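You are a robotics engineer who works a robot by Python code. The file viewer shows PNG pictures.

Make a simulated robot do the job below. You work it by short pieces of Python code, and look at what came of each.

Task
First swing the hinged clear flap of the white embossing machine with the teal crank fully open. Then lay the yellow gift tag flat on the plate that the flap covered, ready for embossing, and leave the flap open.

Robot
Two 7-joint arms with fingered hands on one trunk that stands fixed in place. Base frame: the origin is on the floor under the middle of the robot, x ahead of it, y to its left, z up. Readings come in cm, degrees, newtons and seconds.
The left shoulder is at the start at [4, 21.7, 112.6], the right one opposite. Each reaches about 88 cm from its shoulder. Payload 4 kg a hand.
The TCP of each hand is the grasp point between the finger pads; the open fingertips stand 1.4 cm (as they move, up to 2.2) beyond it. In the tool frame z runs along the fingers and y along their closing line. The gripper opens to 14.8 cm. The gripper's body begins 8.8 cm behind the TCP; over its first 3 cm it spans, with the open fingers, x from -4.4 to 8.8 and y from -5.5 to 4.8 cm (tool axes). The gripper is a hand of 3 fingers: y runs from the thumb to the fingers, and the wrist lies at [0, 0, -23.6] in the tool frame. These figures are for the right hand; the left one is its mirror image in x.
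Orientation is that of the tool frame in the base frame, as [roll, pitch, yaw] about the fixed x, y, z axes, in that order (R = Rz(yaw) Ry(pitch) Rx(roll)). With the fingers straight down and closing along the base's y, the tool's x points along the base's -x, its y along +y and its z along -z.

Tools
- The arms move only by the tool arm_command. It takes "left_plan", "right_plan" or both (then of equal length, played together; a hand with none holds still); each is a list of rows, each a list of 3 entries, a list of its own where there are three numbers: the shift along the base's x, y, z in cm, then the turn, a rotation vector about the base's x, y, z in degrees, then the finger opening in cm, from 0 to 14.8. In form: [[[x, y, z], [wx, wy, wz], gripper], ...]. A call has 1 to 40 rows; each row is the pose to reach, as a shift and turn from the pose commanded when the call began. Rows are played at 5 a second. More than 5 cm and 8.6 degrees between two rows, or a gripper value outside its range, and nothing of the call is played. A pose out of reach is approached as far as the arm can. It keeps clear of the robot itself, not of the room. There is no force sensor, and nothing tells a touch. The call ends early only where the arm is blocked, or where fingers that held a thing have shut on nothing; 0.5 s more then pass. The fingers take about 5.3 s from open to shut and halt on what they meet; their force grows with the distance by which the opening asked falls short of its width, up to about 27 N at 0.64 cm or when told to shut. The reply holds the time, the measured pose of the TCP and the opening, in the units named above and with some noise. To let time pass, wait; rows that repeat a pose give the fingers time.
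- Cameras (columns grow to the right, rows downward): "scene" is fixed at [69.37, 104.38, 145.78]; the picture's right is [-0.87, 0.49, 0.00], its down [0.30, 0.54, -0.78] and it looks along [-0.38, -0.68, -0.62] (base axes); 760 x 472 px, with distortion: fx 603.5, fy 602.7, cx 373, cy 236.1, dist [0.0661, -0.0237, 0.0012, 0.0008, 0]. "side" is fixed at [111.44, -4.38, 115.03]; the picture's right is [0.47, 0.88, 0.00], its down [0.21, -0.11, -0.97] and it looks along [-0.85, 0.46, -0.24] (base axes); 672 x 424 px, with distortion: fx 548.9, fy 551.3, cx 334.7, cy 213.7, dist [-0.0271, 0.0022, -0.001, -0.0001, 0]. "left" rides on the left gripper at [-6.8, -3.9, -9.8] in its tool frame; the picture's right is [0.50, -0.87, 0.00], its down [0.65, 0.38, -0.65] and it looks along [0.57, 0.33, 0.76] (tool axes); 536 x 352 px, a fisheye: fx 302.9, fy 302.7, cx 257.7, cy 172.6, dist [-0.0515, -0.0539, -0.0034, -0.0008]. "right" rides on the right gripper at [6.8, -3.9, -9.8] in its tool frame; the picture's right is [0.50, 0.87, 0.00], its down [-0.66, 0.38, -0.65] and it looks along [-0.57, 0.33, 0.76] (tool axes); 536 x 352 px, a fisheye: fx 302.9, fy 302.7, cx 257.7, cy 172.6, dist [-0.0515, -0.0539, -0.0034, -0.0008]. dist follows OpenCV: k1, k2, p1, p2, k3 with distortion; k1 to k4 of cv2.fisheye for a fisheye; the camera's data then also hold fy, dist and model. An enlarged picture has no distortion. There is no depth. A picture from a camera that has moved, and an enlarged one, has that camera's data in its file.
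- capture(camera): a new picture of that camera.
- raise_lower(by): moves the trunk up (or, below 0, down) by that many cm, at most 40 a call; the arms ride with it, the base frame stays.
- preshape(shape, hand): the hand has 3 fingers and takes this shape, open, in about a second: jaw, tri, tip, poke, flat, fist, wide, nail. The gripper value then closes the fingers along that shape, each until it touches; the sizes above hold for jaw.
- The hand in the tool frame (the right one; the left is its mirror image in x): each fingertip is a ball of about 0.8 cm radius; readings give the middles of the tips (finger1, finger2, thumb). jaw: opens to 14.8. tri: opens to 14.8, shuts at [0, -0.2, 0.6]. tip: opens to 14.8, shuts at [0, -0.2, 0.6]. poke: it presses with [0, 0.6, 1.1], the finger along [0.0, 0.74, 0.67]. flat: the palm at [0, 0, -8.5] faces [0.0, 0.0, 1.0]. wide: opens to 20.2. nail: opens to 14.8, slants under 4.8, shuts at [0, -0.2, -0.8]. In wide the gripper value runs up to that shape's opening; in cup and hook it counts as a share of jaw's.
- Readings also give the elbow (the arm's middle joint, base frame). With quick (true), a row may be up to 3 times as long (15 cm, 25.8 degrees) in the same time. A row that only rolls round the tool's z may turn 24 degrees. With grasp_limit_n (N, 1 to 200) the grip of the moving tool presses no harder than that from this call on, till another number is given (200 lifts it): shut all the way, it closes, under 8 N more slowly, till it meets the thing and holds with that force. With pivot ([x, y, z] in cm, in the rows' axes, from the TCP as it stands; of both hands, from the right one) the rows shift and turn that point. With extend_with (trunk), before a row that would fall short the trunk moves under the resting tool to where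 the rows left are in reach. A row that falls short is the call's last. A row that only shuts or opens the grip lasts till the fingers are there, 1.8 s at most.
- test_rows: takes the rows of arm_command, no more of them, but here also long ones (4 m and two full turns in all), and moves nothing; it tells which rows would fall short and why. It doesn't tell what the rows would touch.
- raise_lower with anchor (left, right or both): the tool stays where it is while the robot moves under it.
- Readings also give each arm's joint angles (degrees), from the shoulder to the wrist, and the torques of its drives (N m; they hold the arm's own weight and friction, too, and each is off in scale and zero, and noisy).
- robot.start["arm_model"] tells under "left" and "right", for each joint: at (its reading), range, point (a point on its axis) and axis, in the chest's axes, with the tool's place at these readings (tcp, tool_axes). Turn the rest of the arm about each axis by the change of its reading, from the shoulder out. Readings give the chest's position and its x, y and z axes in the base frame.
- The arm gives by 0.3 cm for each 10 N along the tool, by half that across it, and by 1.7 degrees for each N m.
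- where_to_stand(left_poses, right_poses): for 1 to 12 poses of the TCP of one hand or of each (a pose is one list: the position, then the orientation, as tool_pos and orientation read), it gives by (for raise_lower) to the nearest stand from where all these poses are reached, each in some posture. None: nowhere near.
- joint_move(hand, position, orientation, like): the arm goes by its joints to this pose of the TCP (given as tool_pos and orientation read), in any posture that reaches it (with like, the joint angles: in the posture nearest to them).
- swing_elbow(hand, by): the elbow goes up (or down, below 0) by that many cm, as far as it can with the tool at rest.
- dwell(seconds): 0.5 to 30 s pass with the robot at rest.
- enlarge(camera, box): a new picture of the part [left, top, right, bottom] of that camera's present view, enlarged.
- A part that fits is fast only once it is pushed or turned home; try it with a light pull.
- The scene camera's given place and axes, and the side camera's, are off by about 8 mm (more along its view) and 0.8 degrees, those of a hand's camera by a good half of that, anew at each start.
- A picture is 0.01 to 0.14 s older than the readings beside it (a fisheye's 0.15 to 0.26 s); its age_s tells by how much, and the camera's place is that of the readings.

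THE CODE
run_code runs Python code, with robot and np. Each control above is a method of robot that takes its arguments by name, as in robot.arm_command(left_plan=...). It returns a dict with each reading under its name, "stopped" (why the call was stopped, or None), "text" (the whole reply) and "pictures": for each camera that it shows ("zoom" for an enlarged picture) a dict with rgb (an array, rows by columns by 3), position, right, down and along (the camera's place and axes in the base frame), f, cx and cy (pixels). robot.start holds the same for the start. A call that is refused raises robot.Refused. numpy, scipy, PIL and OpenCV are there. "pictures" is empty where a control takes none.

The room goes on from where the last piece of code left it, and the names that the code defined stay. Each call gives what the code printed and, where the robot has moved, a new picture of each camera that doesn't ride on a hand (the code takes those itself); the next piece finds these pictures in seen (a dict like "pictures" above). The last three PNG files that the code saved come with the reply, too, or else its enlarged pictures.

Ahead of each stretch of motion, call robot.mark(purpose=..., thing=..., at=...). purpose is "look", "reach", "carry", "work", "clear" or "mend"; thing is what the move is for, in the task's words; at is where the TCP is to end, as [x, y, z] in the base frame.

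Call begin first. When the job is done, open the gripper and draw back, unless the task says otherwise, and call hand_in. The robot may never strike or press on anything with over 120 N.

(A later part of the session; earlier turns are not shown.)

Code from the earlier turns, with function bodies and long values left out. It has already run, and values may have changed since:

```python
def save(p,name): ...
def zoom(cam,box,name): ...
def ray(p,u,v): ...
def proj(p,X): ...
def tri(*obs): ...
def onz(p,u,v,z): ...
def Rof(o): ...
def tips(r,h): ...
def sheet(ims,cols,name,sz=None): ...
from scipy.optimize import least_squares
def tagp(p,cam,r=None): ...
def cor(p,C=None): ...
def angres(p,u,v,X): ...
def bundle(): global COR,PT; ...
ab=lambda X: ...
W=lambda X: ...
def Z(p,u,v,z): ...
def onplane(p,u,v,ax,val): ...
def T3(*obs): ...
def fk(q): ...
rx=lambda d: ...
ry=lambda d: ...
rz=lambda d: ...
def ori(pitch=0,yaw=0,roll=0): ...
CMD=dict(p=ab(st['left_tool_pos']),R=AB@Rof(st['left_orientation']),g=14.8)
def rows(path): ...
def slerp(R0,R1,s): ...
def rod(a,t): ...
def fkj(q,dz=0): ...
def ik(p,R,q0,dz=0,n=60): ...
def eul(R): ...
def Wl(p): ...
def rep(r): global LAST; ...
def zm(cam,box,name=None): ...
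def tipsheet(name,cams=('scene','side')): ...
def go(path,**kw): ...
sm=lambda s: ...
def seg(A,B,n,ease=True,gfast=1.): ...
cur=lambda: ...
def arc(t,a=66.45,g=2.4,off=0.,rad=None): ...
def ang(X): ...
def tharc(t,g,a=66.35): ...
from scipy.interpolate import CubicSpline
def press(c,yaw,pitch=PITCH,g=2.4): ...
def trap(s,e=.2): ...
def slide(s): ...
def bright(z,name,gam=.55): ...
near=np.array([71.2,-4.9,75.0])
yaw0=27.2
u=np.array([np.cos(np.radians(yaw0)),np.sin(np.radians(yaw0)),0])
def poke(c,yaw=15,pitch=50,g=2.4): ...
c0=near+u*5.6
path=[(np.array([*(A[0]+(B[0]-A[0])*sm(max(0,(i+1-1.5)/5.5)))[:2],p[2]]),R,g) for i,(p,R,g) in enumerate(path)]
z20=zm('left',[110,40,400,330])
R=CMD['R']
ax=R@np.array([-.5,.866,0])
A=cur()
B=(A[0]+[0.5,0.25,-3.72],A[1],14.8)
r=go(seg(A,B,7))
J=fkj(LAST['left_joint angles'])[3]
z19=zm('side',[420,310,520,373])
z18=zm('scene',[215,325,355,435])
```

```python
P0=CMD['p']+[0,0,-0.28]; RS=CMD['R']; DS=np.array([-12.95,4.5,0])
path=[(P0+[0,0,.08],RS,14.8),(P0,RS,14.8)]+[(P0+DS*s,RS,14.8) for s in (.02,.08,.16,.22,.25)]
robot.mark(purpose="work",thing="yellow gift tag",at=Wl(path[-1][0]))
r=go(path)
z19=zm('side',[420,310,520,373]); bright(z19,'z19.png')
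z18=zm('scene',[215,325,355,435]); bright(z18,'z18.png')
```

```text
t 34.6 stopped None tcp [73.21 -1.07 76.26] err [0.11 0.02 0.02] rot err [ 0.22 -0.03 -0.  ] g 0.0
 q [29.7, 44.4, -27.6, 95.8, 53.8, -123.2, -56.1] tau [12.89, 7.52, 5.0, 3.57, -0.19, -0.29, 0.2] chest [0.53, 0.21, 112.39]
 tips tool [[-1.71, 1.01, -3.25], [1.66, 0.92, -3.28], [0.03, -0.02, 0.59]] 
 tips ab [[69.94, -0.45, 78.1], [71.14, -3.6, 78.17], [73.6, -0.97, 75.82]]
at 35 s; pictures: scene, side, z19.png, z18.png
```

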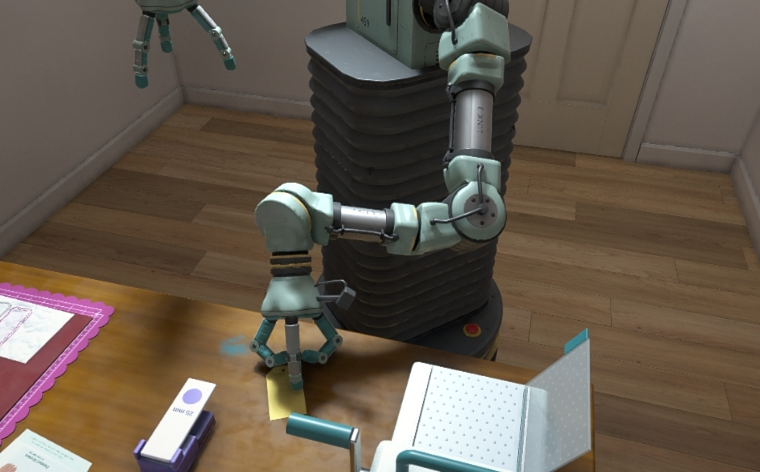

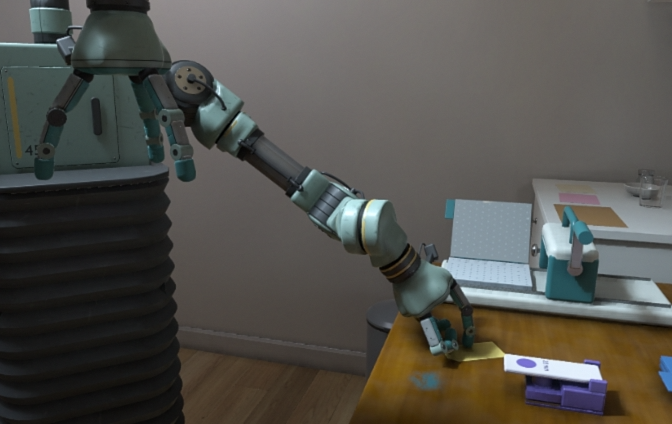

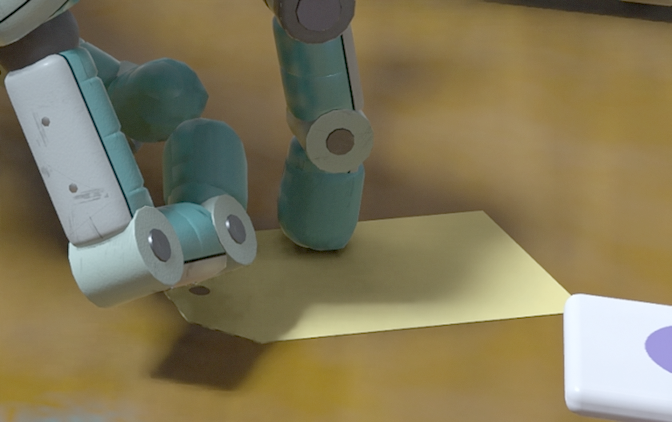

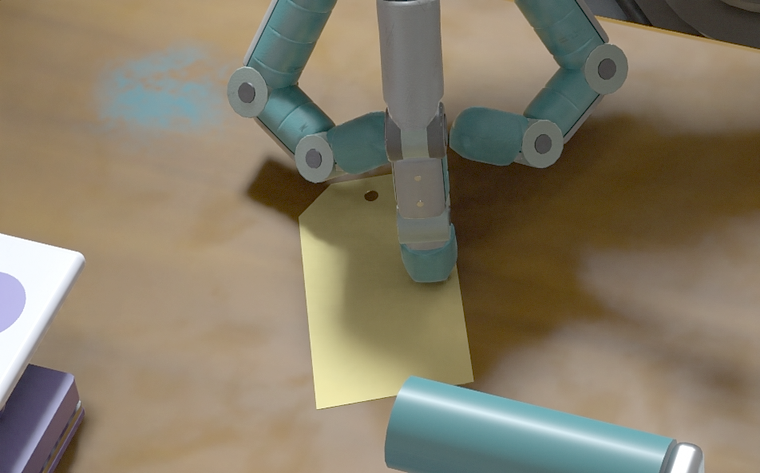

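```python
print('t5',Z(z18,317,408,74.97),'t4',Z(z18,473,382,74.97),'t0',Z(z18,299,216,74.97),'hole',Z(z18,371,196,74.97))
DATA=[([-9.2,124.2,10.4,104.9,-87.0,97.2,-101.1],[8.66,11.65,5.78,-2.73,0.08,-0.03,0.2]),
([-56.0,34.3,17.2,134.2,-51.6,-54.6,-61.4],[-5.16,3.94,3.7,4.72,-0.43,-0.46,0.13]),
([-39.9,32.4,14.4,117.2,-48.7,-57.0,-62.2],[-1.72,7.4,4.54,4.29,-0.67,-0.28,0.19]),
([-37.4,32.7,20.9,117.4,-42.3,-51.3,-52.3],[-1.34,7.28,4.78,4.66,-0.67,-0.18,0.2]),
([-40.5,23.0,51.6,118.7,-9.3,-23.8,-17.4],[-4.02,7.8,5.01,4.12,-0.14,0.35,0.21]),
([-39.5,21.0,55.6,115.9,1.5,-18.8,-7.5],[-4.37,7.38,5.38,4.29,-0.02,0.53,0.22]),
([37.0,39.0,-31.5,84.5,43.2,-123.9,-52.9],[16.38,6.69,4.27,2.97,-0.62,-0.3,0.1]),
([36.4,43.0,-26.7,92.1,56.4,-126.7,-59.1],[15.68,7.25,5.65,2.98,-0.42,-0.37,0.17]),
([36.4,43.0,-26.7,92.1,56.4,-126.7,-59.1],[15.44,7.87,4.94,3.27,-0.48,-0.2,0.18]),
([34.9,43.3,-29.8,87.6,50.9,-117.0,-61.9],[14.88,7.59,5.12,3.13,-0.56,-0.14,0.14])]
def greg(q):
    p,R,P,J=fkj(q); A=J[3:].T/20
    pts=[(P[3],3),(P[5],4),((P[3]+P[5])/2,4),(p-R[:,2]*12,7),(p+R@[-6.8,-3.9,-9.8],7)]
    M=np.zeros((7,len(pts)))
    for k,(x,n) in enumerate(pts):
        for j in range(n): M[j,k]=np.cross(A[j],x-P[j])[2]*.0981
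    return np.hstack([M,np.eye(7)])
sg=np.array([.5,.5,.35,.3,.08,.08,.04])
Am=np.vstack([greg(q)/sg[:,None] for q,t in DATA]); bm=np.concatenate([np.array(t)/sg for q,t in DATA])
th=np.linalg.lstsq(Am,bm,rcond=1e-6)[0]; print(th); print(((Am@th-bm).reshape(-1,7)*sg).std(0))
def force(q,t):
    J=fkj(q)[3][:3]/100; d=np.array(t)-greg(q)@th; M=-J.T/sg[:,None]
    return np.linalg.lstsq(M,d/sg,rcond=None)[0],np.sqrt(np.diag(np.linalg.inv(M.T@M))),d
print(force([36.2,39.4,-32.1,84.0,42.4,-122.0,-52.9],[14.32,7.4,4.35,2.86,-0.34,-0.23,0.13]))
print(force([29.4,43.7,-31.1,96.6,44.8,-122.8,-53.1],[10.73,6.97,4.41,2.77,0.45,-0.12,0.2]))
print(force(LAST['left_joint angles'],LAST['left_joint torques']))
c=robot.capture(camera='left'); print(c.keys(), c['text'][:300])
z22=zm('left',[120,100,260,240]); bright(z22,'z22.png',.5)
z23=zm('side',[455,335,505,367]); bright(z23,'z23.png')
```

```text
t5 [79.7  -2.65 74.97] t4 [77.47  1.81 74.97] t0 [72.79 -6.27 74.97] hole [71.34 -4.22 74.97]
[ 2.54  0.34  1.44  0.76  0.05  1.   -1.53  0.16 -0.09  0.11  0.05  0.19]
[0.29 0.37 0.29 0.21 0.07 0.07 0.03]
(array([-0.8 , -0.68,  2.4 ]), array([0.97, 0.4 , 0.66]), array([-1.51,  0.57, -0.49, -0.47,  0.25,  0.12, -0.04]))
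(array([ 3.48, -1.01,  3.54]), array([1.01, 0.41, 0.7 ]), array([-3.17, -0.95, -0.8 , -0.43,  1.04,  0.23,  0.03]))
(array([ 2.69, -0.28, -0.35]), array([0.95, 0.4 , 0.78]), array([-1.05, -0.73, -0.22,  0.38,  0.3 , -0.01,  0.03]))
dict_keys(['stopped', 'text', 'taken', 'pictures']) taken
at 35 s; pictures: z22.png, z23.png
```

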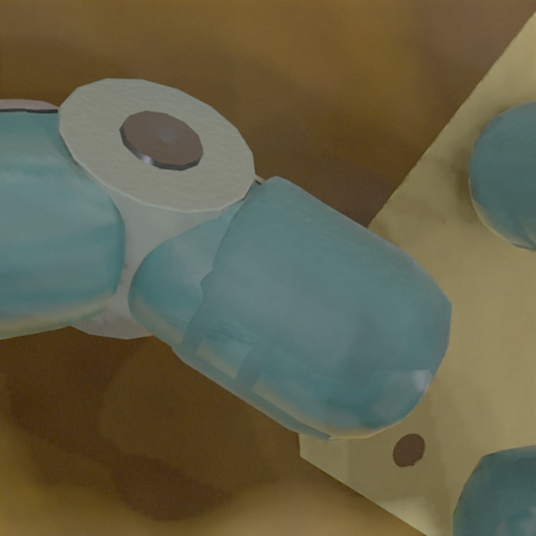

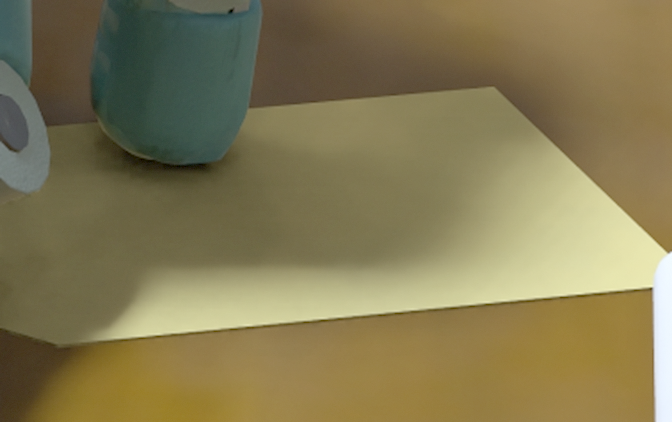

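```python
P0=CMD['p']+[0,0,-0.25]; DS=np.array([-2.3,-0.85,0])
path=[(P0,RS,14.8)]+[(P0+DS*s,RS,14.8) for s in (.03,.3,.7,1)]
robot.mark(purpose="work",thing="yellow gift tag",at=Wl(path[-1][0]))
r=go(path); print(force(LAST['left_joint angles'],LAST['left_joint torques']))
z19=zm('side',[410,310,510,373]); bright(z19,'z19.png')
z18=zm('scene',[215,325,355,435]); bright(z18,'z18.png')
```

```text
t 36.1 stopped None tcp [70.89 -1.98 76.31] err [ 0.1  -0.04  0.32] rot err [ 0.16 -0.15  0.1 ] g 0.0
 q [28.0, 42.5, -26.8, 99.9, 55.3, -129.2, -51.5] tau [10.7, 5.86, 4.05, 2.31, 0.4, 0.04, 0.23] chest [0.5, 0.18, 112.39]
 tips tool [[-1.71, 1.01, -3.25], [1.66, 0.92, -3.28], [0.03, -0.02, 0.59]] 
 tips ab [[67.61, -1.36, 78.14], [68.82, -4.51, 78.22], [71.28, -1.87, 75.87]]
(array([ 1.57, -0.45,  4.75]), array([0.98, 0.43, 0.79]), array([-2.96, -1.93, -1.  , -0.97,  0.89,  0.35,  0.06]))
at 36 s; pictures: scene, side, z19.png, z18.png
```

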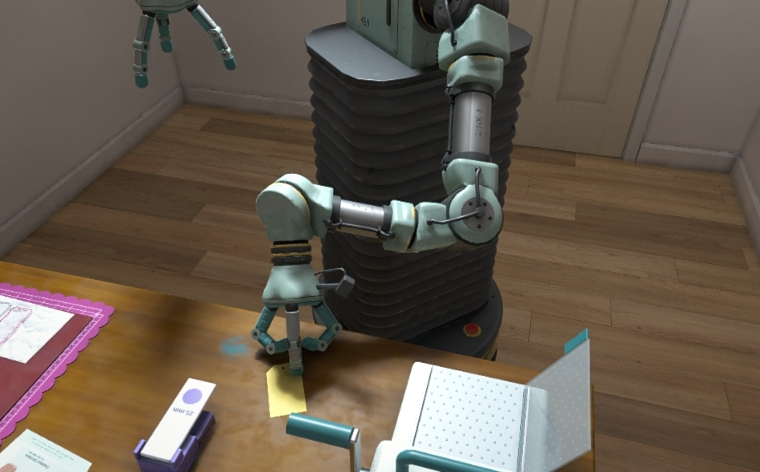

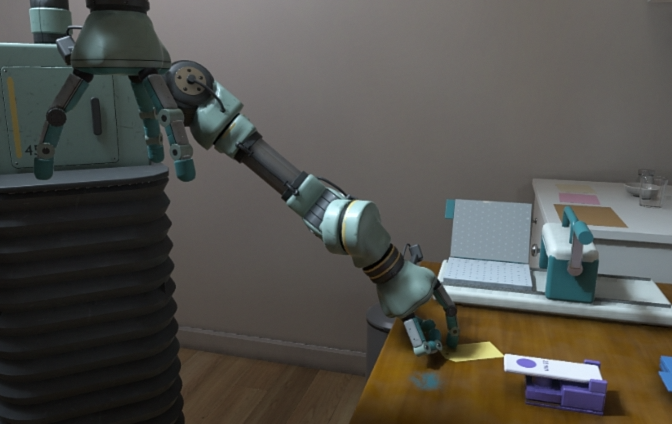

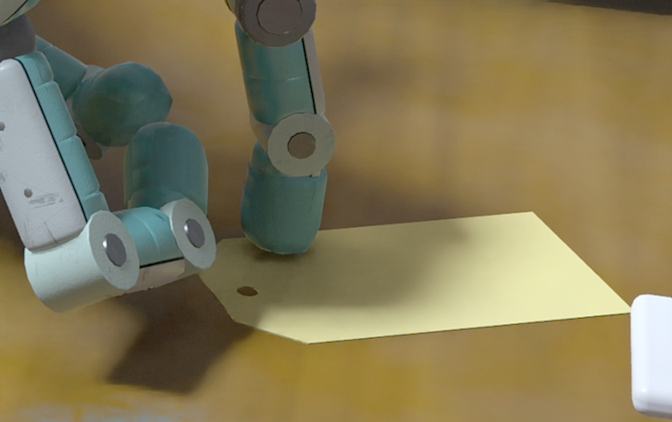

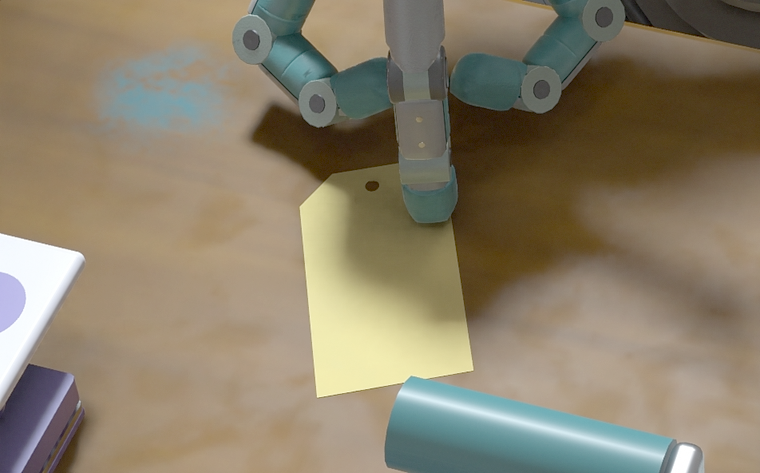

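```python
TAG0={k:ab(PT[k])[:2] for k in ('t0','t1','t2','t3','t4','t5','hole')}
n0=(TAG0['t1']+TAG0['t2'])/2; f0=(TAG0['t4']+TAG0['t5'])/2; a0=np.arctan2(*(f0-n0)[::-1])
r2=lambda a:np.array([[np.cos(a),-np.sin(a)],[np.sin(a),np.cos(a)]])
TAGL={k:r2(-a0)@(v-n0) for k,v in TAG0.items()}; print(TAGL)
def fittag(obs):
    s=least_squares(lambda x:np.concatenate([x[:2]+r2(x[2])@TAGL[k]-np.array(v)[:2] for k,v in obs.items()]),[70,-4,.4])
    print('tag near',s.x[:2],'yaw',round(np.degrees(s.x[2]),1),'res',round(np.abs(s.fun).max(),2),{k:(s.x[:2]+r2(s.x[2])@v).round(2).tolist() for k,v in TAGL.items()}); return s.x
TG=fittag({'t5':Z(z18,317,397,74.97),'t4':Z(z18,473,370,74.97),'t0':Z(z18,300,206,74.97),'hole':Z(z18,372,186,74.97),'t1':Z(z18,332,174,74.97)})
q=np.array(LAST['left_joint angles'])
for p in ([78,-2,76.4],[70,-3,76.4],[62,-4,76.4]):
    q,e,P=ik(np.array(p,float),ori(90,10),q); print(q.round(0),round(e,2),P[3])
for yw in (0,12):
    ex=[(np.array([73,-2,82.]),ori(65,15),2),(np.array([78,-2,76.4]),ori(90,10),2),(np.array([70,-3,76.4]),ori(90,10),2),(np.array([62,-4,76.4]),ori(90,10),2),(np.array([56,-6,78.]),ori(30,yw),2.4),(np.array([55.5,-6.5,74.7]),ori(0,yw),2.4),(np.array([59.1,-6,74.7]),ori(0,yw),2.4),(np.array([60,8,83.]),ori(0,0),2.4),(np.array([71.3,23.8,81.4]),ori(15,yw-20),2.4)]
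    print(yw,robot.test_rows(left_plan=rows(ex))['text'])
```

```text
{'t0': array([ 1.2 , -2.51]), 't1': array([-0.02, -1.31]), 't2': array([0.02, 1.31]), 't3': array([1.22, 2.53]), 't4': array([9.09, 2.52]), 't5': array([ 9.06, -2.52]), 'hole': array([ 0.81, -0.01])}
tag near [70.17 -4.74] yaw 27.5 res 0.05 {'t0': [72.39, -6.41], 't1': [70.75, -5.91], 't2': [69.58, -3.57], 't3': [70.08, -1.94], 't4': [77.07, 1.68], 't5': [79.37, -2.8], 'hole': [70.89, -4.37]}
[  59.   38.  -24.   37.   78. -116. -104.] 0.02 [ 52.31   9.03 100.09]
[  42.   43.  -19.   72.   97. -135.  -73.] 0.0 [49.57 15.13 94.14]
[  33.   47.  -22.   94.  108. -140.  -52.] 0.0 [48.05 19.06 92.66]
0 every row is in reach
left fingertips at the last pose, as now bent (base frame): [[29.8, 67.4, 81.3], [31.3, 64.4, 81.4], [34.1, 67.5, 81.2]]
12 left hand would fall short: row 6, 7, 8, 9 (row 6: joint 3, 6 at its end (1 is at the shoulder); short by 1.6 cm and 16.0 degrees; another posture of the arm reaches the last pose; with extend_with the robot looks for a place from which the rows are in reach)
left fingertips at the last pose, as now bent (base frame): [[29.9, 66.6, 81.3], [31.9, 64.0, 81.4], [34.1, 67.6, 81.2]]
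at 36 s; pictures: scene, side
```

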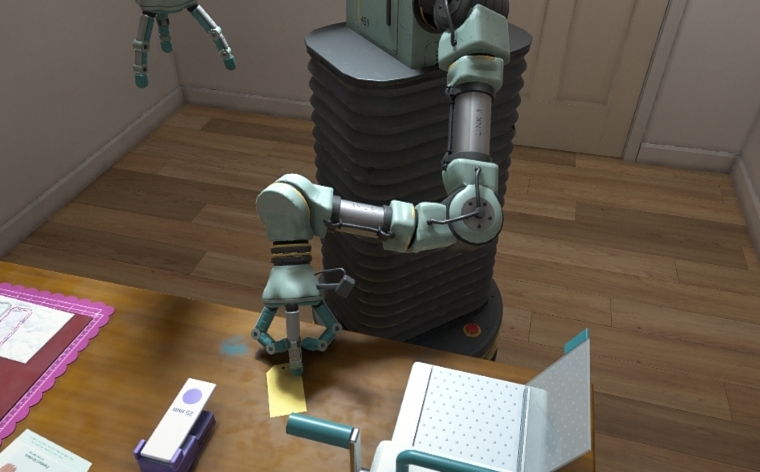

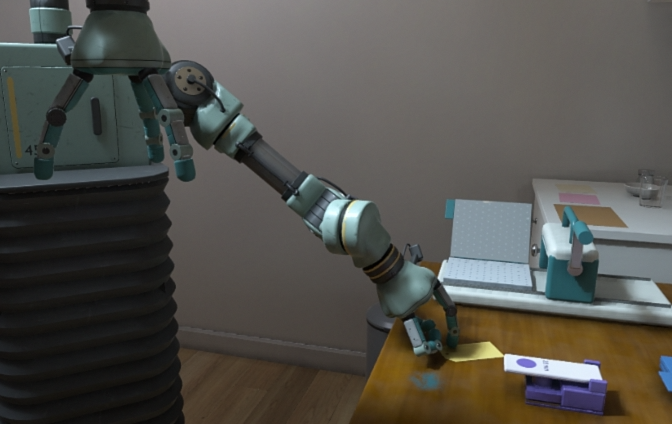

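```python
A=cur(); B=(np.array([73.5,-2.1,81.5]),ori(68,15),14.8)
path=[(A[0]+[0.05,0,1.0],A[1],14.8)]; path+=seg(path[0],B,6)
robot.mark(purpose="mend",thing="yellow gift tag",at=Wl(B[0]))
r=go(path)
r=robot.preshape(shape="jaw",hand="left"); rep(r)
c=TG[:2]+r2(TG[2])@np.array([7.75,-1.45]); print(c)
RV=ori(90,10)
B=(np.array([c[0],c[1],77.0]),RV,0.4)
robot.mark(purpose="reach",thing="yellow gift tag",at=Wl(B[0]))
r=go(seg(cur(),B,26,gfast=1.03))
z19=zm('side',[420,290,560,380]); bright(z19,'z19.png')
z18=zm('scene',[215,345,355,455]); bright(z18,'z18.png')
z20=zm('left',[150,60,360,270]); bright(z20,'z20.png',.5)
```

```text
t 38.0 stopped None tcp [73.69 -2.11 81.46] err [ 0.19 -0.01 -0.04] rot err [-0.08  0.29  0.1 ] g 0.0
 q [39.1, 45.3, -19.0, 89.7, 82.1, -136.1, -62.4] tau [15.75, 7.49, 5.0, 3.39, -0.1, -0.2, 0.14] chest [0.56, 0.23, 112.39]
 tips tool [[-1.71, 1.01, -3.25], [1.66, 0.92, -3.28], [-0.02, 0.12, 0.62]] 
 tips ab [[71.18, -1.02, 84.11], [72.12, -4.26, 84.17], [73.8, -2.06, 80.84]]
t 38.9 stopped None tcp [73.7  -2.13 81.46] err [ 0.2  -0.03 -0.04] rot err [-0.05  0.19  0.  ] g 14.71
 q [39.1, 45.3, -19.0, 89.7, 82.0, -136.1, -62.4] tau [15.3, 7.92, 4.99, 3.31, -0.23, -0.21, 0.17] chest [0.5, 0.27, 112.37]
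 tips tool [[-6.96, 4.01, 0.64], [6.98, 4.03, 0.66], [-0.06, -7.93, 0.75]] 
 tips ab [[68.53, 3.69, 79.38], [72.13, -9.78, 79.35], [81.07, -0.09, 83.71]]
[77.71 -2.46]
t 45.5 stopped None tcp [77.57 -2.4  77.04] err [-0.14  0.05  0.04] rot err [-0.16 -0.23  0.  ] g 0.42
 q [56.0, 38.6, -18.3, 45.0, 79.6, -123.1, -98.0] tau [18.31, 6.73, 3.25, 4.89, 0.1, -0.11, 0.19] chest [0.54, 0.28, 112.37]
 tips tool [[-0.83, 0.51, 0.6], [0.77, 0.51, 0.54], [0.01, -1.02, 0.55]] 
 tips ab [[76.93, -1.68, 76.44], [77.2, -3.25, 76.5], [78.58, -2.24, 76.49]]
at 46 s; pictures: scene, side, z19.png, z18.png, z20.png
```

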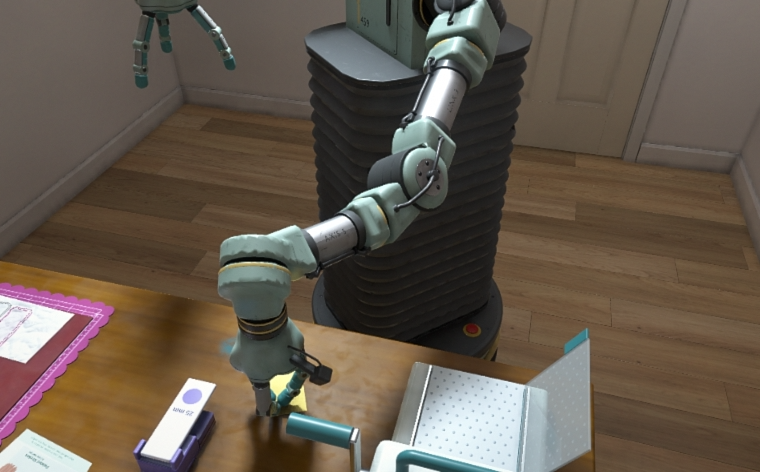

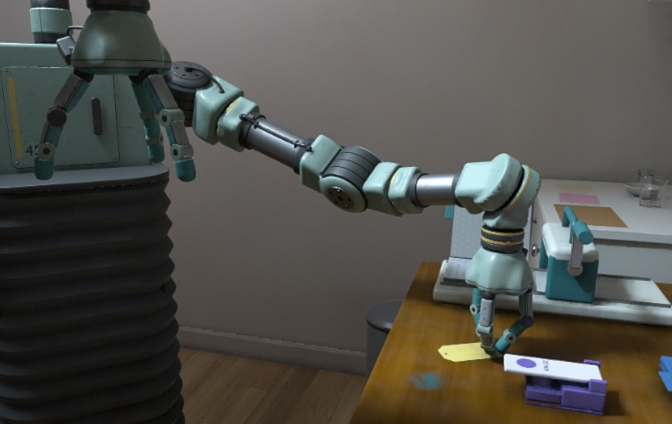

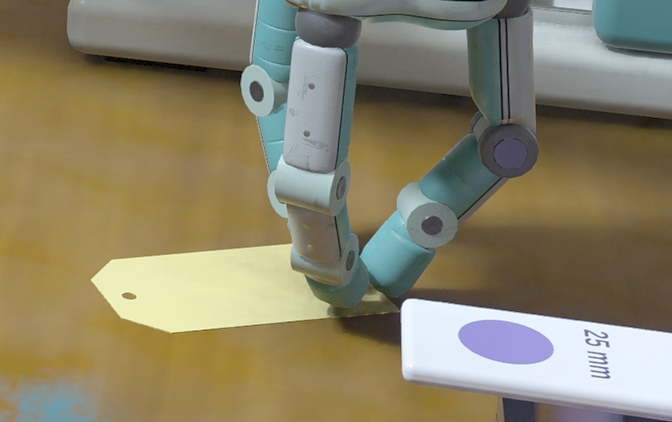

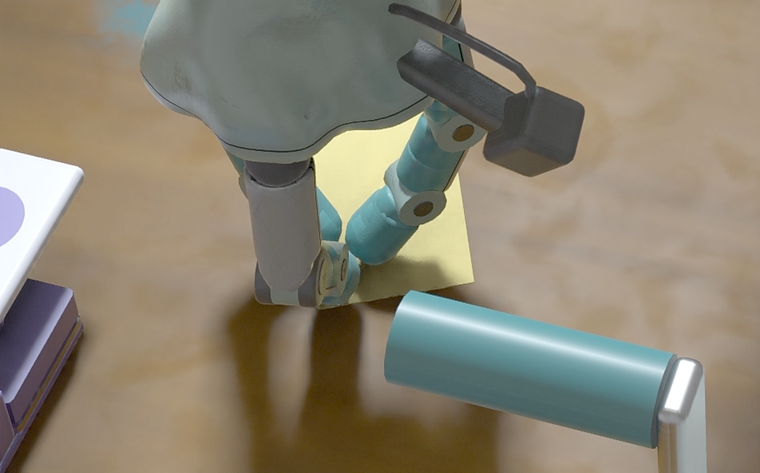

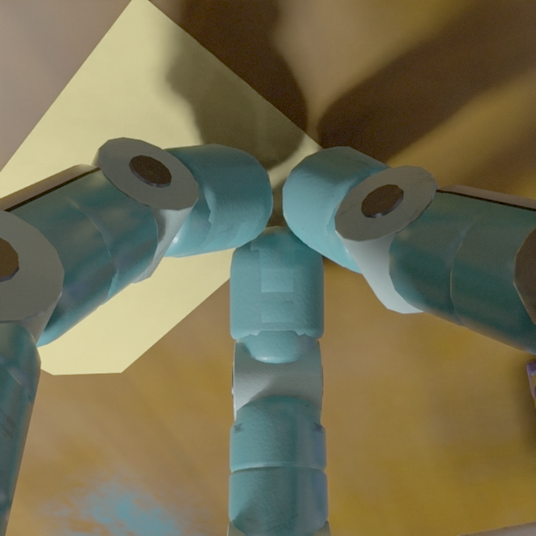

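```python
P0=np.array([77.7,-2.3,76.07]); DS=np.array([-11,-0.75,0])
path=[(P0+[0,0,.35],RV,.4),(P0,RV,.4)]+[(P0+DS*s,RV,.4) for s in (.01,.17,.5,.83,1)]
robot.mark(purpose="work",thing="yellow gift tag",at=Wl(path[-1][0]))
r=go(path); print(force(LAST['left_joint angles'],LAST['left_joint torques']))
z19=zm('side',[365,295,505,385]); bright(z19,'z19.png')
z18=zm('scene',[225,305,395,425]); bright(z18,'z18.png')
z20=zm('left',[130,10,380,270]); bright(z20,'z20.png',.5)
```

```text
t 47.5 stopped None tcp [66.45 -2.96 76.53] err [-0.25  0.09  0.46] rot err [ 0.11 -0.59  0.2 ] g 0.41
 q [36.3, 46.0, -19.4, 85.7, 104.4, -139.0, -61.1] tau [9.55, 6.21, 2.67, 2.3, 0.85, 0.08, 0.22] chest [0.5, 0.23, 112.43]
 tips tool [[-0.83, 0.51, 0.6], [0.84, 0.49, 0.58], [0.01, -1.02, 0.55]] 
 tips ab [[65.81, -2.23, 75.92], [66.13, -3.87, 75.94], [67.47, -2.78, 75.99]]
(array([ 5.28, -1.44,  6.96]), array([0.65, 0.53, 0.9 ]), array([-5.31, -2.27, -2.34, -0.78,  0.78,  0.07,  0.03]))
at 47 s; pictures: scene, side, z19.png, z18.png, z20.png
```

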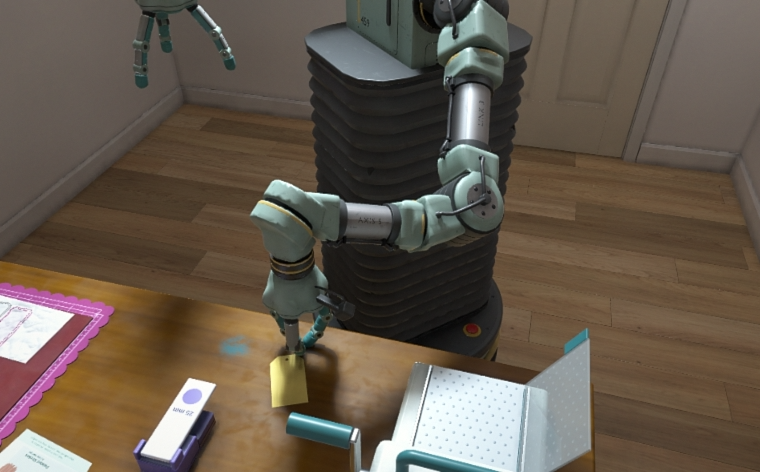

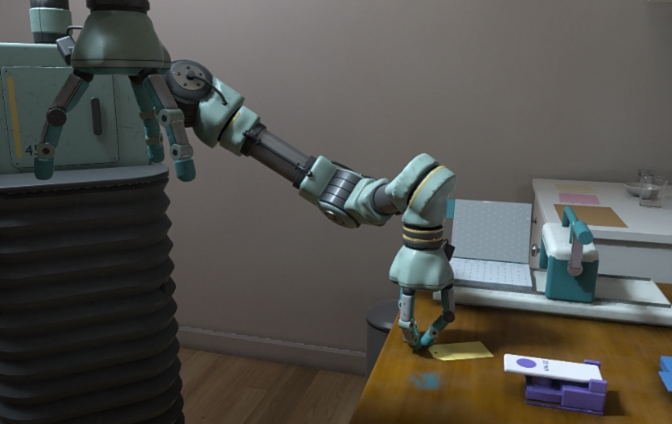

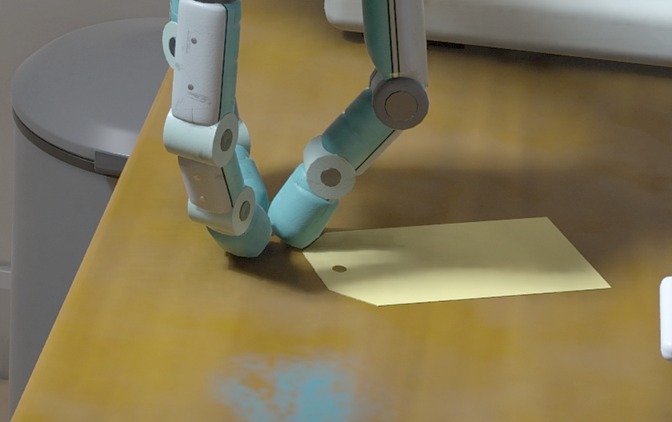

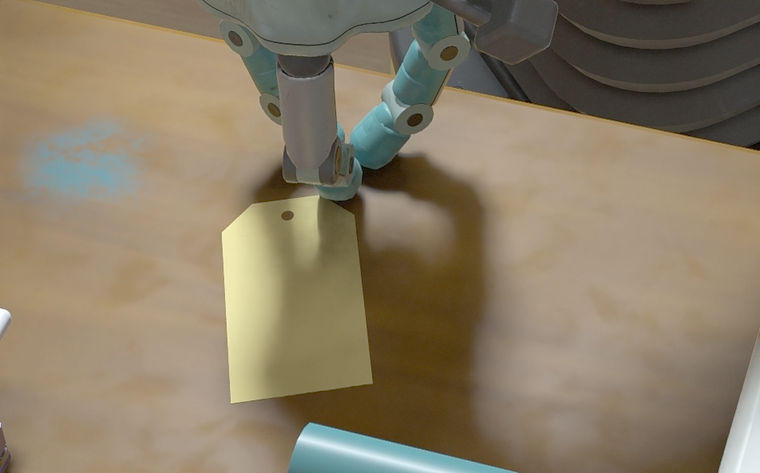

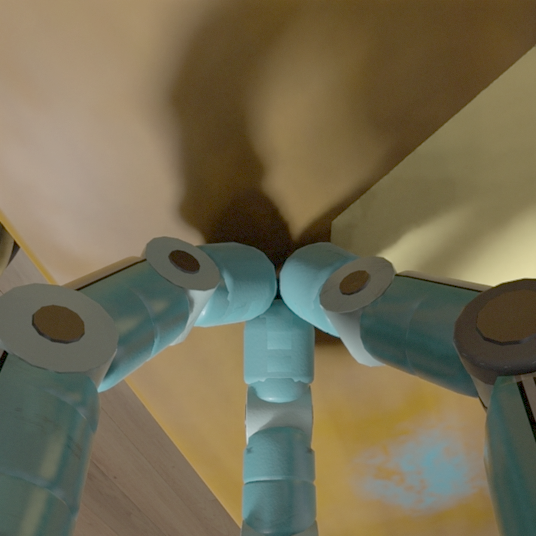

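```python
TG=fittag({'t5':Z(z18,231,403,74.97),'t4':Z(z18,372,383,74.97),'t0':Z(z18,222,233,74.97),'hole':Z(z18,287.5,216,74.97),'t1':Z(z18,252,204,74.97),'t3':Z(z18,354,215,74.97)})
print(robot.start['text'])
z24=zm('side',[385,315,465,365]); bright(z24,'z24.png')
z25=zm('left',[215,105,305,195]); bright(z25,'z25.png',.5)
```

```text
tag near [68.54 -4.83] yaw 25.5 res 0.07 {'t0': [70.71, -6.58], 't1': [69.09, -6.02], 't2': [68.0, -3.64], 't3': [68.55, -2.02], 't4': [75.65, 1.36], 't5': [77.8, -3.2], 'hole': [69.27, -4.49]}
t: 0.0
left_tool_pos: [37.83, 45.49, 106.39]
left_orientation: [-179.9, 0.0, -179.9]
left_gripper_width: 14.8
left_shape: jaw
left_fingertips: [[-7.0, 4.1, 0.57], [7.15, 4.08, 0.6], [0.07, -8.14, 0.62]]
left_joint angles: [-9.2, 124.2, 10.4, 104.9, -87.0, 97.2, -101.1]
left_joint torques: [8.66, 11.65, 5.78, -2.73, 0.08, -0.03, 0.2]
left_elbow: [10.38, 51.55, 132.94]
right_tool_pos: [50.41, 4.56, 106.52]
right_orientation: [-180.0, 0.0, 179.9]
right_gripper_width: 14.8
right_shape: jaw
right_fingertips: [[7.17, 4.06, 0.58], [-7.07, 4.08, 0.55], [0.04, -8.21, 0.55]]
right_joint angles: [108.5, 3.1, -85.5, 72.6, -117.6, 124.9, 117.9]
right_joint torques: [18.98, 1.97, 5.21, -1.32, -0.09, 0.14, 0.0]
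right_elbow: [38.65, -20.55, 124.45]
trunk travel left (down, up): [-29.6, 20.9]
chest position: [0.4, 0.18, 112.6]
chest axes: [[1.0, 0.0004, -0.004], [-0.0004, 1.0, -0.0021], [0.004, 0.0021, 1.0]]
at 47 s; pictures: z24.png, z25.png
```

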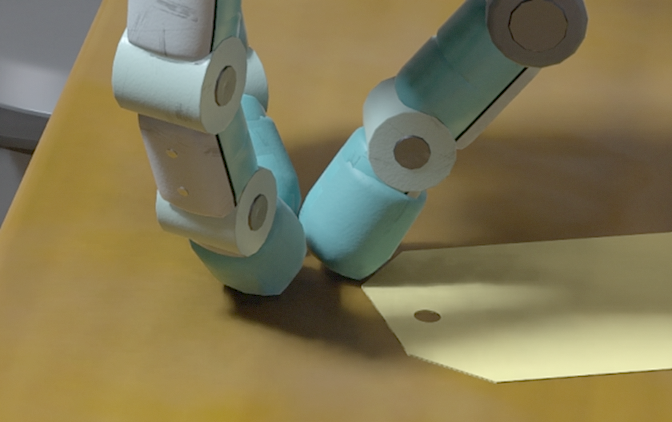

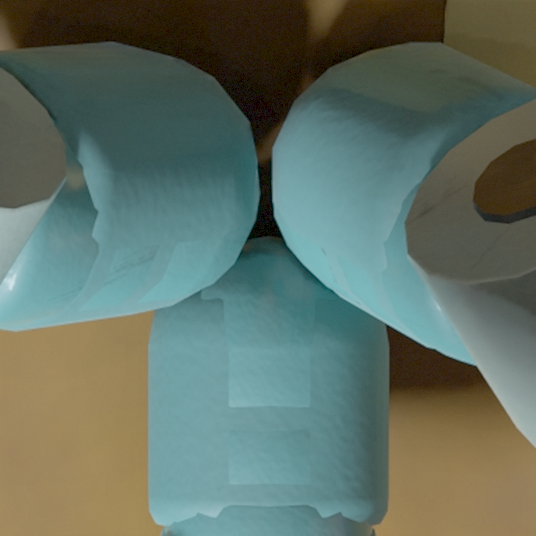

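```python
uu=lambda y:np.array([np.cos(np.radians(y)),np.sin(np.radians(y))])
y0=np.degrees(TG[2]); C0=TG[:2]+4.54*uu(y0); C1=np.array([62.75,-4.5])
def push(s,d=6.05,z=76.35,g=1.6):
    y=y0*(1-s); c=C0+(C1-C0)*s+np.array([0,-1.6])*s*(1-s)
    return (np.r_[c+d*uu(y),z],ori(90,y),g)
A=cur(); S=push(0,6.75)
path=[]
n=10
for i in range(1,n+1):
    s=i/n; e=sm(np.clip((s-.1)/.8,0,1))
    p=A[0]+(S[0]-A[0])*e; p[2]=76.45+1.6*np.sin(np.pi*s)**.6 if i<n else 76.4
    path.append((p,slerp(A[1],S[1],e),1.6 if i>1 else .4))
path+=[S,push(0,6.6),push(0,6.0)]+[push(s) for s in (.09,.2,.32,.44,.56,.67,.74)]
t=robot.test_rows(left_plan=rows(path))['text']; print(t)
if t.startswith('every'):
    robot.mark(purpose="mend",thing="yellow gift tag",at=Wl(path[-1][0]))
    r=go(path); print(force(LAST['left_joint angles'],LAST['left_joint torques']))
    z19=zm('side',[365,295,505,385]); bright(z19,'z19.png')
    z18=zm('scene',[225,305,395,425]); bright(z18,'z18.png')
    z20=zm('left',[130,10,380,270]); bright(z20,'z20.png',.5)
```

```text
every row is in reach
left fingertips at the last pose, as now bent (base frame): [[52.0, 48.0, 75.7], [53.4, 46.9, 75.8], [53.7, 48.6, 75.8]]
t 52.1 stopped None tcp [71.04 -3.66 76.45] err [-0.29  0.02  0.1 ] rot err [-0.1  -0.01 -0.04] g 1.64
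 q [43.1, 40.6, -15.8, 70.4, 95.0, -138.1, -77.3] tau [15.07, 7.34, 3.64, 3.49, 0.24, 0.05, 0.19] chest [0.47, 0.18, 112.57]
 tips tool [[-1.3, 0.78, 0.59], [1.29, 0.83, 0.64], [0.03, -1.68, 0.66]] 
 tips ab [[70.11, -2.46, 75.86], [70.36, -5.04, 75.81], [72.71, -3.5, 75.79]]
(array([ 1.22, -0.14,  1.71]), array([0.74, 0.43, 0.88]), array([-1.67, -0.02, -0.44, -0.16,  0.17,  0.04, -0.  ]))
at 52 s; pictures: scene, side, z19.png, z18.png, z20.png
```

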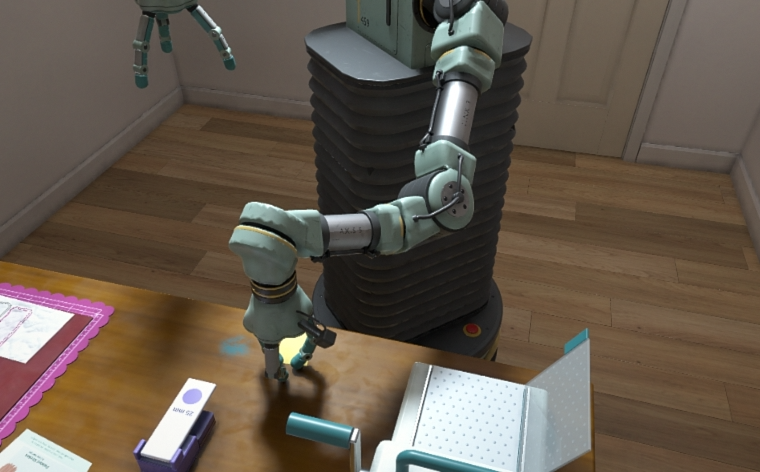

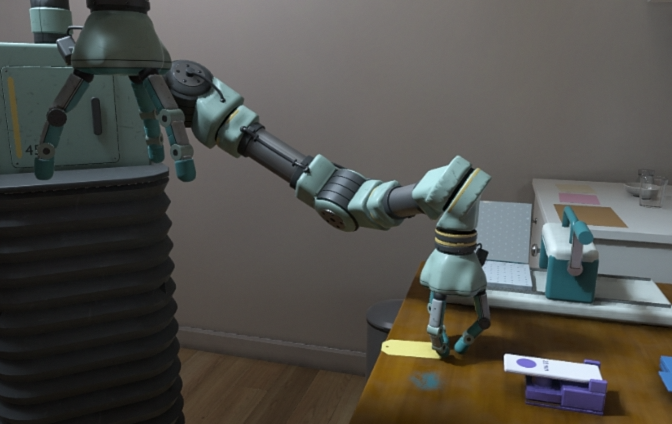

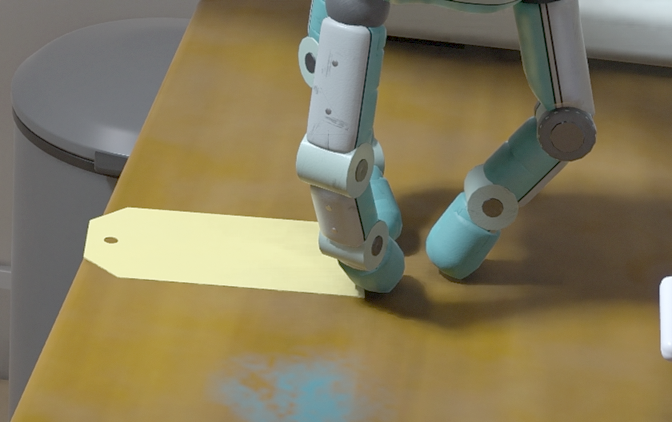

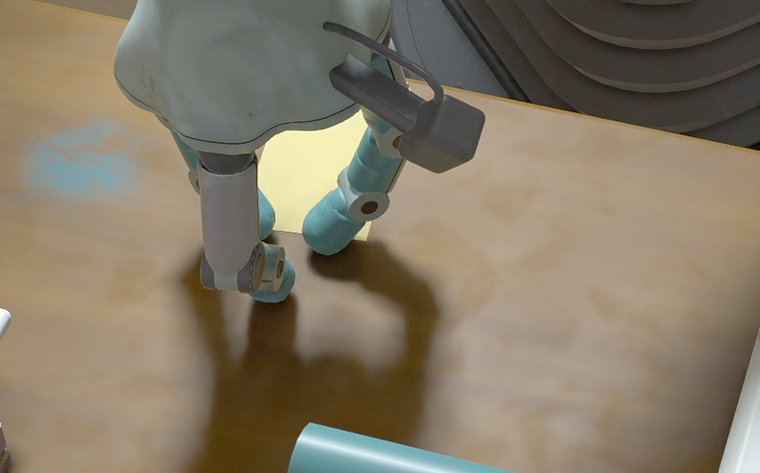

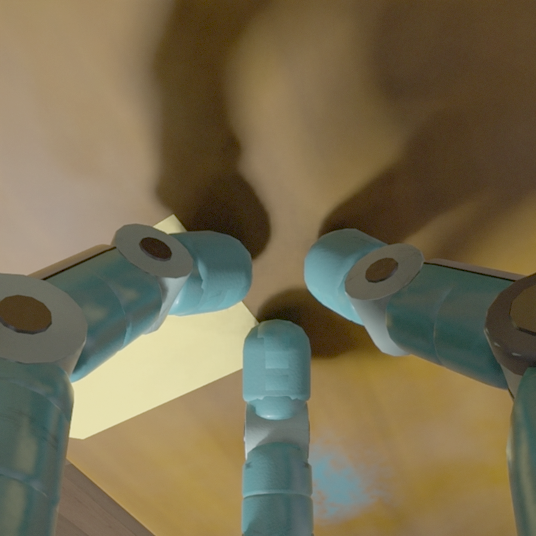

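```python
TG=fittag({'t5':Z(z19,365,297,74.97),'t4':Z(z18,366,240,74.97),'t0':Z(z19,119,278,74.97),'hole':Z(z19,111,240,74.97),'t1':Z(z19,84,258,74.97),'t2':Z(z19,90,220,74.97),'t3':Z(z19,128,207,74.97)})
print('edge side',[Z(z19,*uv,74.94) for uv in [(103,210),(80,265),(12,418),(197,2)]])
print('edge scene',[Z(z18,*uv,74.94) for uv in [(125,24),(450,90),(700,140)]])
```

```text
tag near [60.95 -4.77] yaw 7.3 res 0.06 {'t0': [62.46, -7.11], 't1': [61.09, -6.07], 't2': [60.81, -3.47], 't3': [61.84, -2.11], 't4': [69.64, -1.12], 't5': [70.26, -6.13], 'hole': [61.75, -4.67]}
edge side [array([61.05, -2.49, 74.94]), array([61.11, -6.59, 74.94]), array([ 61.13, -16.33,  74.94]), array([61.05, 17.22, 74.94])]
edge scene [array([ 61.54, -14.86,  74.94]), array([61.48, -0.59, 74.94]), array([61.41,  9.79, 74.94])]
at 52 s; pictures: none, as the robot has not moved
```

```python
p1=[push(.77),push(.84,6.0),push(.92,5.95),push(.98,5.88),push(1,5.85)]
A=p1[-1]; B=(np.array([55.6,-4.25,74.6]),ori(0,0),2.6)
way=np.array([A[0],[68.3,-4.5,78.3],[64,-4.4,80],[58,-4.3,79.2],[55.7,-4.25,76.8],B[0]])
d=np.r_[0,np.cumsum(np.linalg.norm(np.diff(way,axis=0),axis=1)**.75)]; cs=CubicSpline(d/d[-1],way,bc_type='natural')
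N=19; p2=[]
for i in range(1,N+1):
    s=i/N; k=trap((s-.08)/.88,.2)
    p2.append((cs(trap(s,.12)),slerp(A[1],B[1],k),1.6+float(np.clip((s-.3)/.15,0,1))))
for p,R,g in p2: print(p,R[:,2],'tip',p+R@[0,1,.6])
t=robot.test_rows(left_plan=rows(p1+p2+[(np.array([59,-4.25,74.8]),ori(0,0),2.4),(np.array([59,-4,78]),ori(0,0),2.4),(np.array([60,8,83.]),ori(0,0),2.4),(np.array([71.3,23.8,81.4]),ori(15,0),2.4)]))['text']; print(t)
if t.startswith('every'):
    robot.mark(purpose="work",thing="yellow gift tag",at=Wl(p1[-1][0]))
    r=go(p1)
    z19=zm('side',[345,295,485,385]); bright(z19,'z19.png')
```

```text
[68.6  -4.5  76.56] [ 0.  0. -1.] tip [67.6  -4.5  75.96]
[68.6 -4.5 77.2] [ 0.  0. -1.] tip [67.6 -4.5 76.6]
[68.42 -4.5  78.07] [ 0.04  0.   -1.  ] tip [67.44 -4.5  77.43]
[67.87 -4.49 78.79] [ 0.11  0.   -0.99] tip [66.94 -4.49 78.09]
[66.95 -4.47 79.32] [ 0.21  0.   -0.98] tip [66.1  -4.47 78.53]
[65.78 -4.44 79.7 ] [ 0.32  0.   -0.95] tip [65.03 -4.44 78.81]
[64.48 -4.41 79.94] [ 0.43  0.   -0.9 ] tip [63.84 -4.41 78.97]
[63.16 -4.38 80.07] [ 0.54  0.   -0.84] tip [62.63 -4.38 79.03]
[61.87 -4.36 80.1 ] [ 0.63  0.   -0.78] tip [61.47 -4.36 79.01]
[60.63 -4.34 80.01] [ 0.72  0.   -0.7 ] tip [60.36 -4.34 78.87]
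[59.45 -4.32 79.77] [ 0.79  0.   -0.61] tip [59.32 -4.32 78.61]
[58.36 -4.31 79.38] [ 0.86  0.   -0.51] tip [58.36 -4.31 78.21]
[57.36 -4.29 78.81] [ 0.91  0.   -0.41] tip [57.5  -4.29 77.65]
[56.52 -4.27 78.1 ] [ 0.95  0.   -0.3 ] tip [56.8  -4.27 76.96]
[55.91 -4.25 77.27] [ 0.98  0.   -0.18] tip [56.31 -4.25 76.17]
[55.59 -4.25 76.37] [ 1.    0.   -0.09] tip [56.1  -4.25 75.32]
[55.54 -4.25 75.44] [ 1.    0.   -0.03] tip [56.11 -4.25 74.43]
[55.58 -4.25 74.81] [ 1.  0. -0.] tip [56.18 -4.25 73.81]
[55.6  -4.25 74.6 ] [1. 0. 0.] tip [56.2  -4.25 73.6 ]
every row is in reach
left fingertips at the last pose, as now bent (base frame): [[32.9, 68.4, 80.5], [34.8, 66.6, 80.5], [34.3, 67.9, 82.8]]
t 53.7 stopped None tcp [68.36 -4.33 76.49] err [-0.24  0.17  0.14] rot err [ 0.2 -0.1 -0.2] g 1.57
 q [39.9, 42.1, -17.8, 78.7, 100.5, -140.4, -75.4] tau [14.22, 7.0, 3.86, 3.49, 0.43, 0.04, 0.15] chest [0.45, 0.18, 112.57]
 tips tool [[-1.47, 0.82, 0.63], [1.29, 0.83, 0.64], [0.03, -1.68, 0.66]] 
 tips ab [[67.54, -2.86, 75.86], [67.52, -5.62, 75.84], [70.04, -4.37, 75.83]]
at 54 s; pictures: scene, side, z19.png
```

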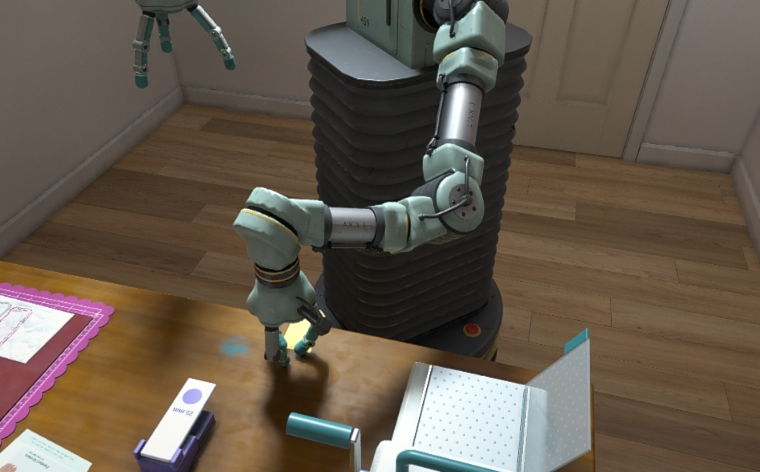

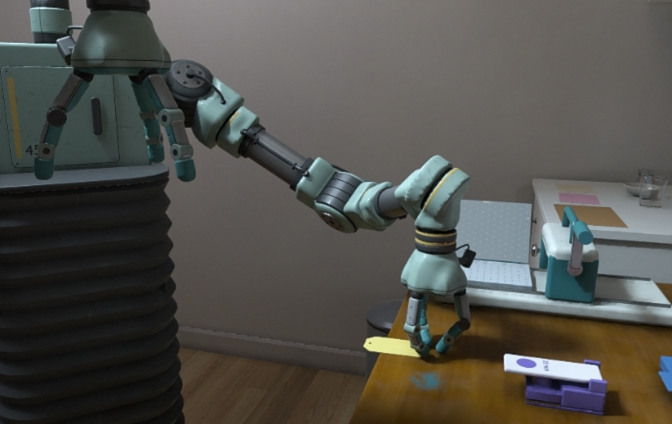

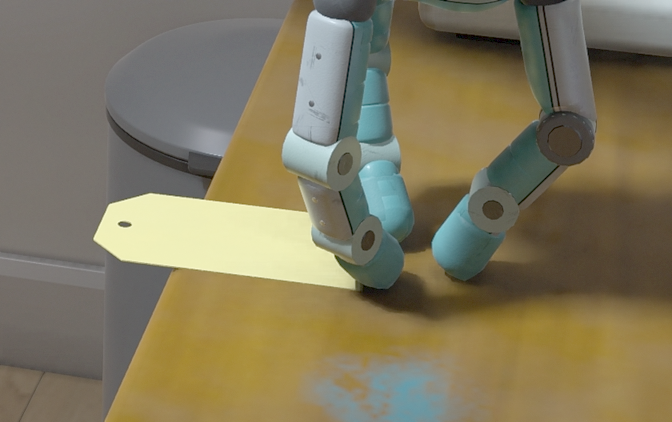

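```python
TG=fittag({'t5':Z(z19,361,291,74.97),'t0':Z(z19,121,261,74.97),'hole':Z(z19,125,224,74.97),'t1':Z(z19,93,239,74.97),'t2':Z(z19,110,203,74.97),'t3':Z(z19,150,193,74.97)})
db=TG[1]+0.1+4.25
p2b=[(p+[.15 if i<2 else 0,db*sm((i+1)/len(p2)),0],R,g) for i,(p,R,g) in enumerate(p2)]
robot.mark(purpose="reach",thing="yellow gift tag",at=Wl(p2b[-1][0]))
r=go(p2b)
z19=zm('side',[305,300,445,390]); bright(z19,'z19.png')
z18=zm('scene',[235,265,395,365]); bright(z18,'z18.png')
z20=zm('left',[170,20,360,210]); bright(z20,'z20.png',.6)
```

```text
tag near [58.12 -4.27] yaw 1.2 res 0.1 {'t0': [59.38, -6.75], 't1': [58.13, -5.58], 't2': [58.12, -2.96], 't3': [59.29, -1.71], 't4': [67.15, -1.56], 't5': [67.23, -6.6], 'hole': [58.93, -4.26]}
t 58.6 stopped None tcp [55.44 -4.29 74.5 ] err [-0.16 -0.12 -0.1 ] rot err [0.1 0.3 0. ] g 2.62
 q [11.3, 38.3, -63.7, 108.0, -9.5, -134.5, -28.0] tau [8.04, 4.28, 3.23, 3.62, -0.69, -0.56, 0.15] chest [0.39, 0.05, 112.44]
 tips tool [[-1.81, 0.99, 0.6], [1.78, 1.01, 0.63], [0.03, -2.01, 0.59]] 
 tips ab [[56.04, -2.48, 73.51], [56.07, -6.07, 73.48], [56.04, -4.33, 76.51]]
at 59 s; pictures: scene, side, z19.png, z18.png, z20.png
```

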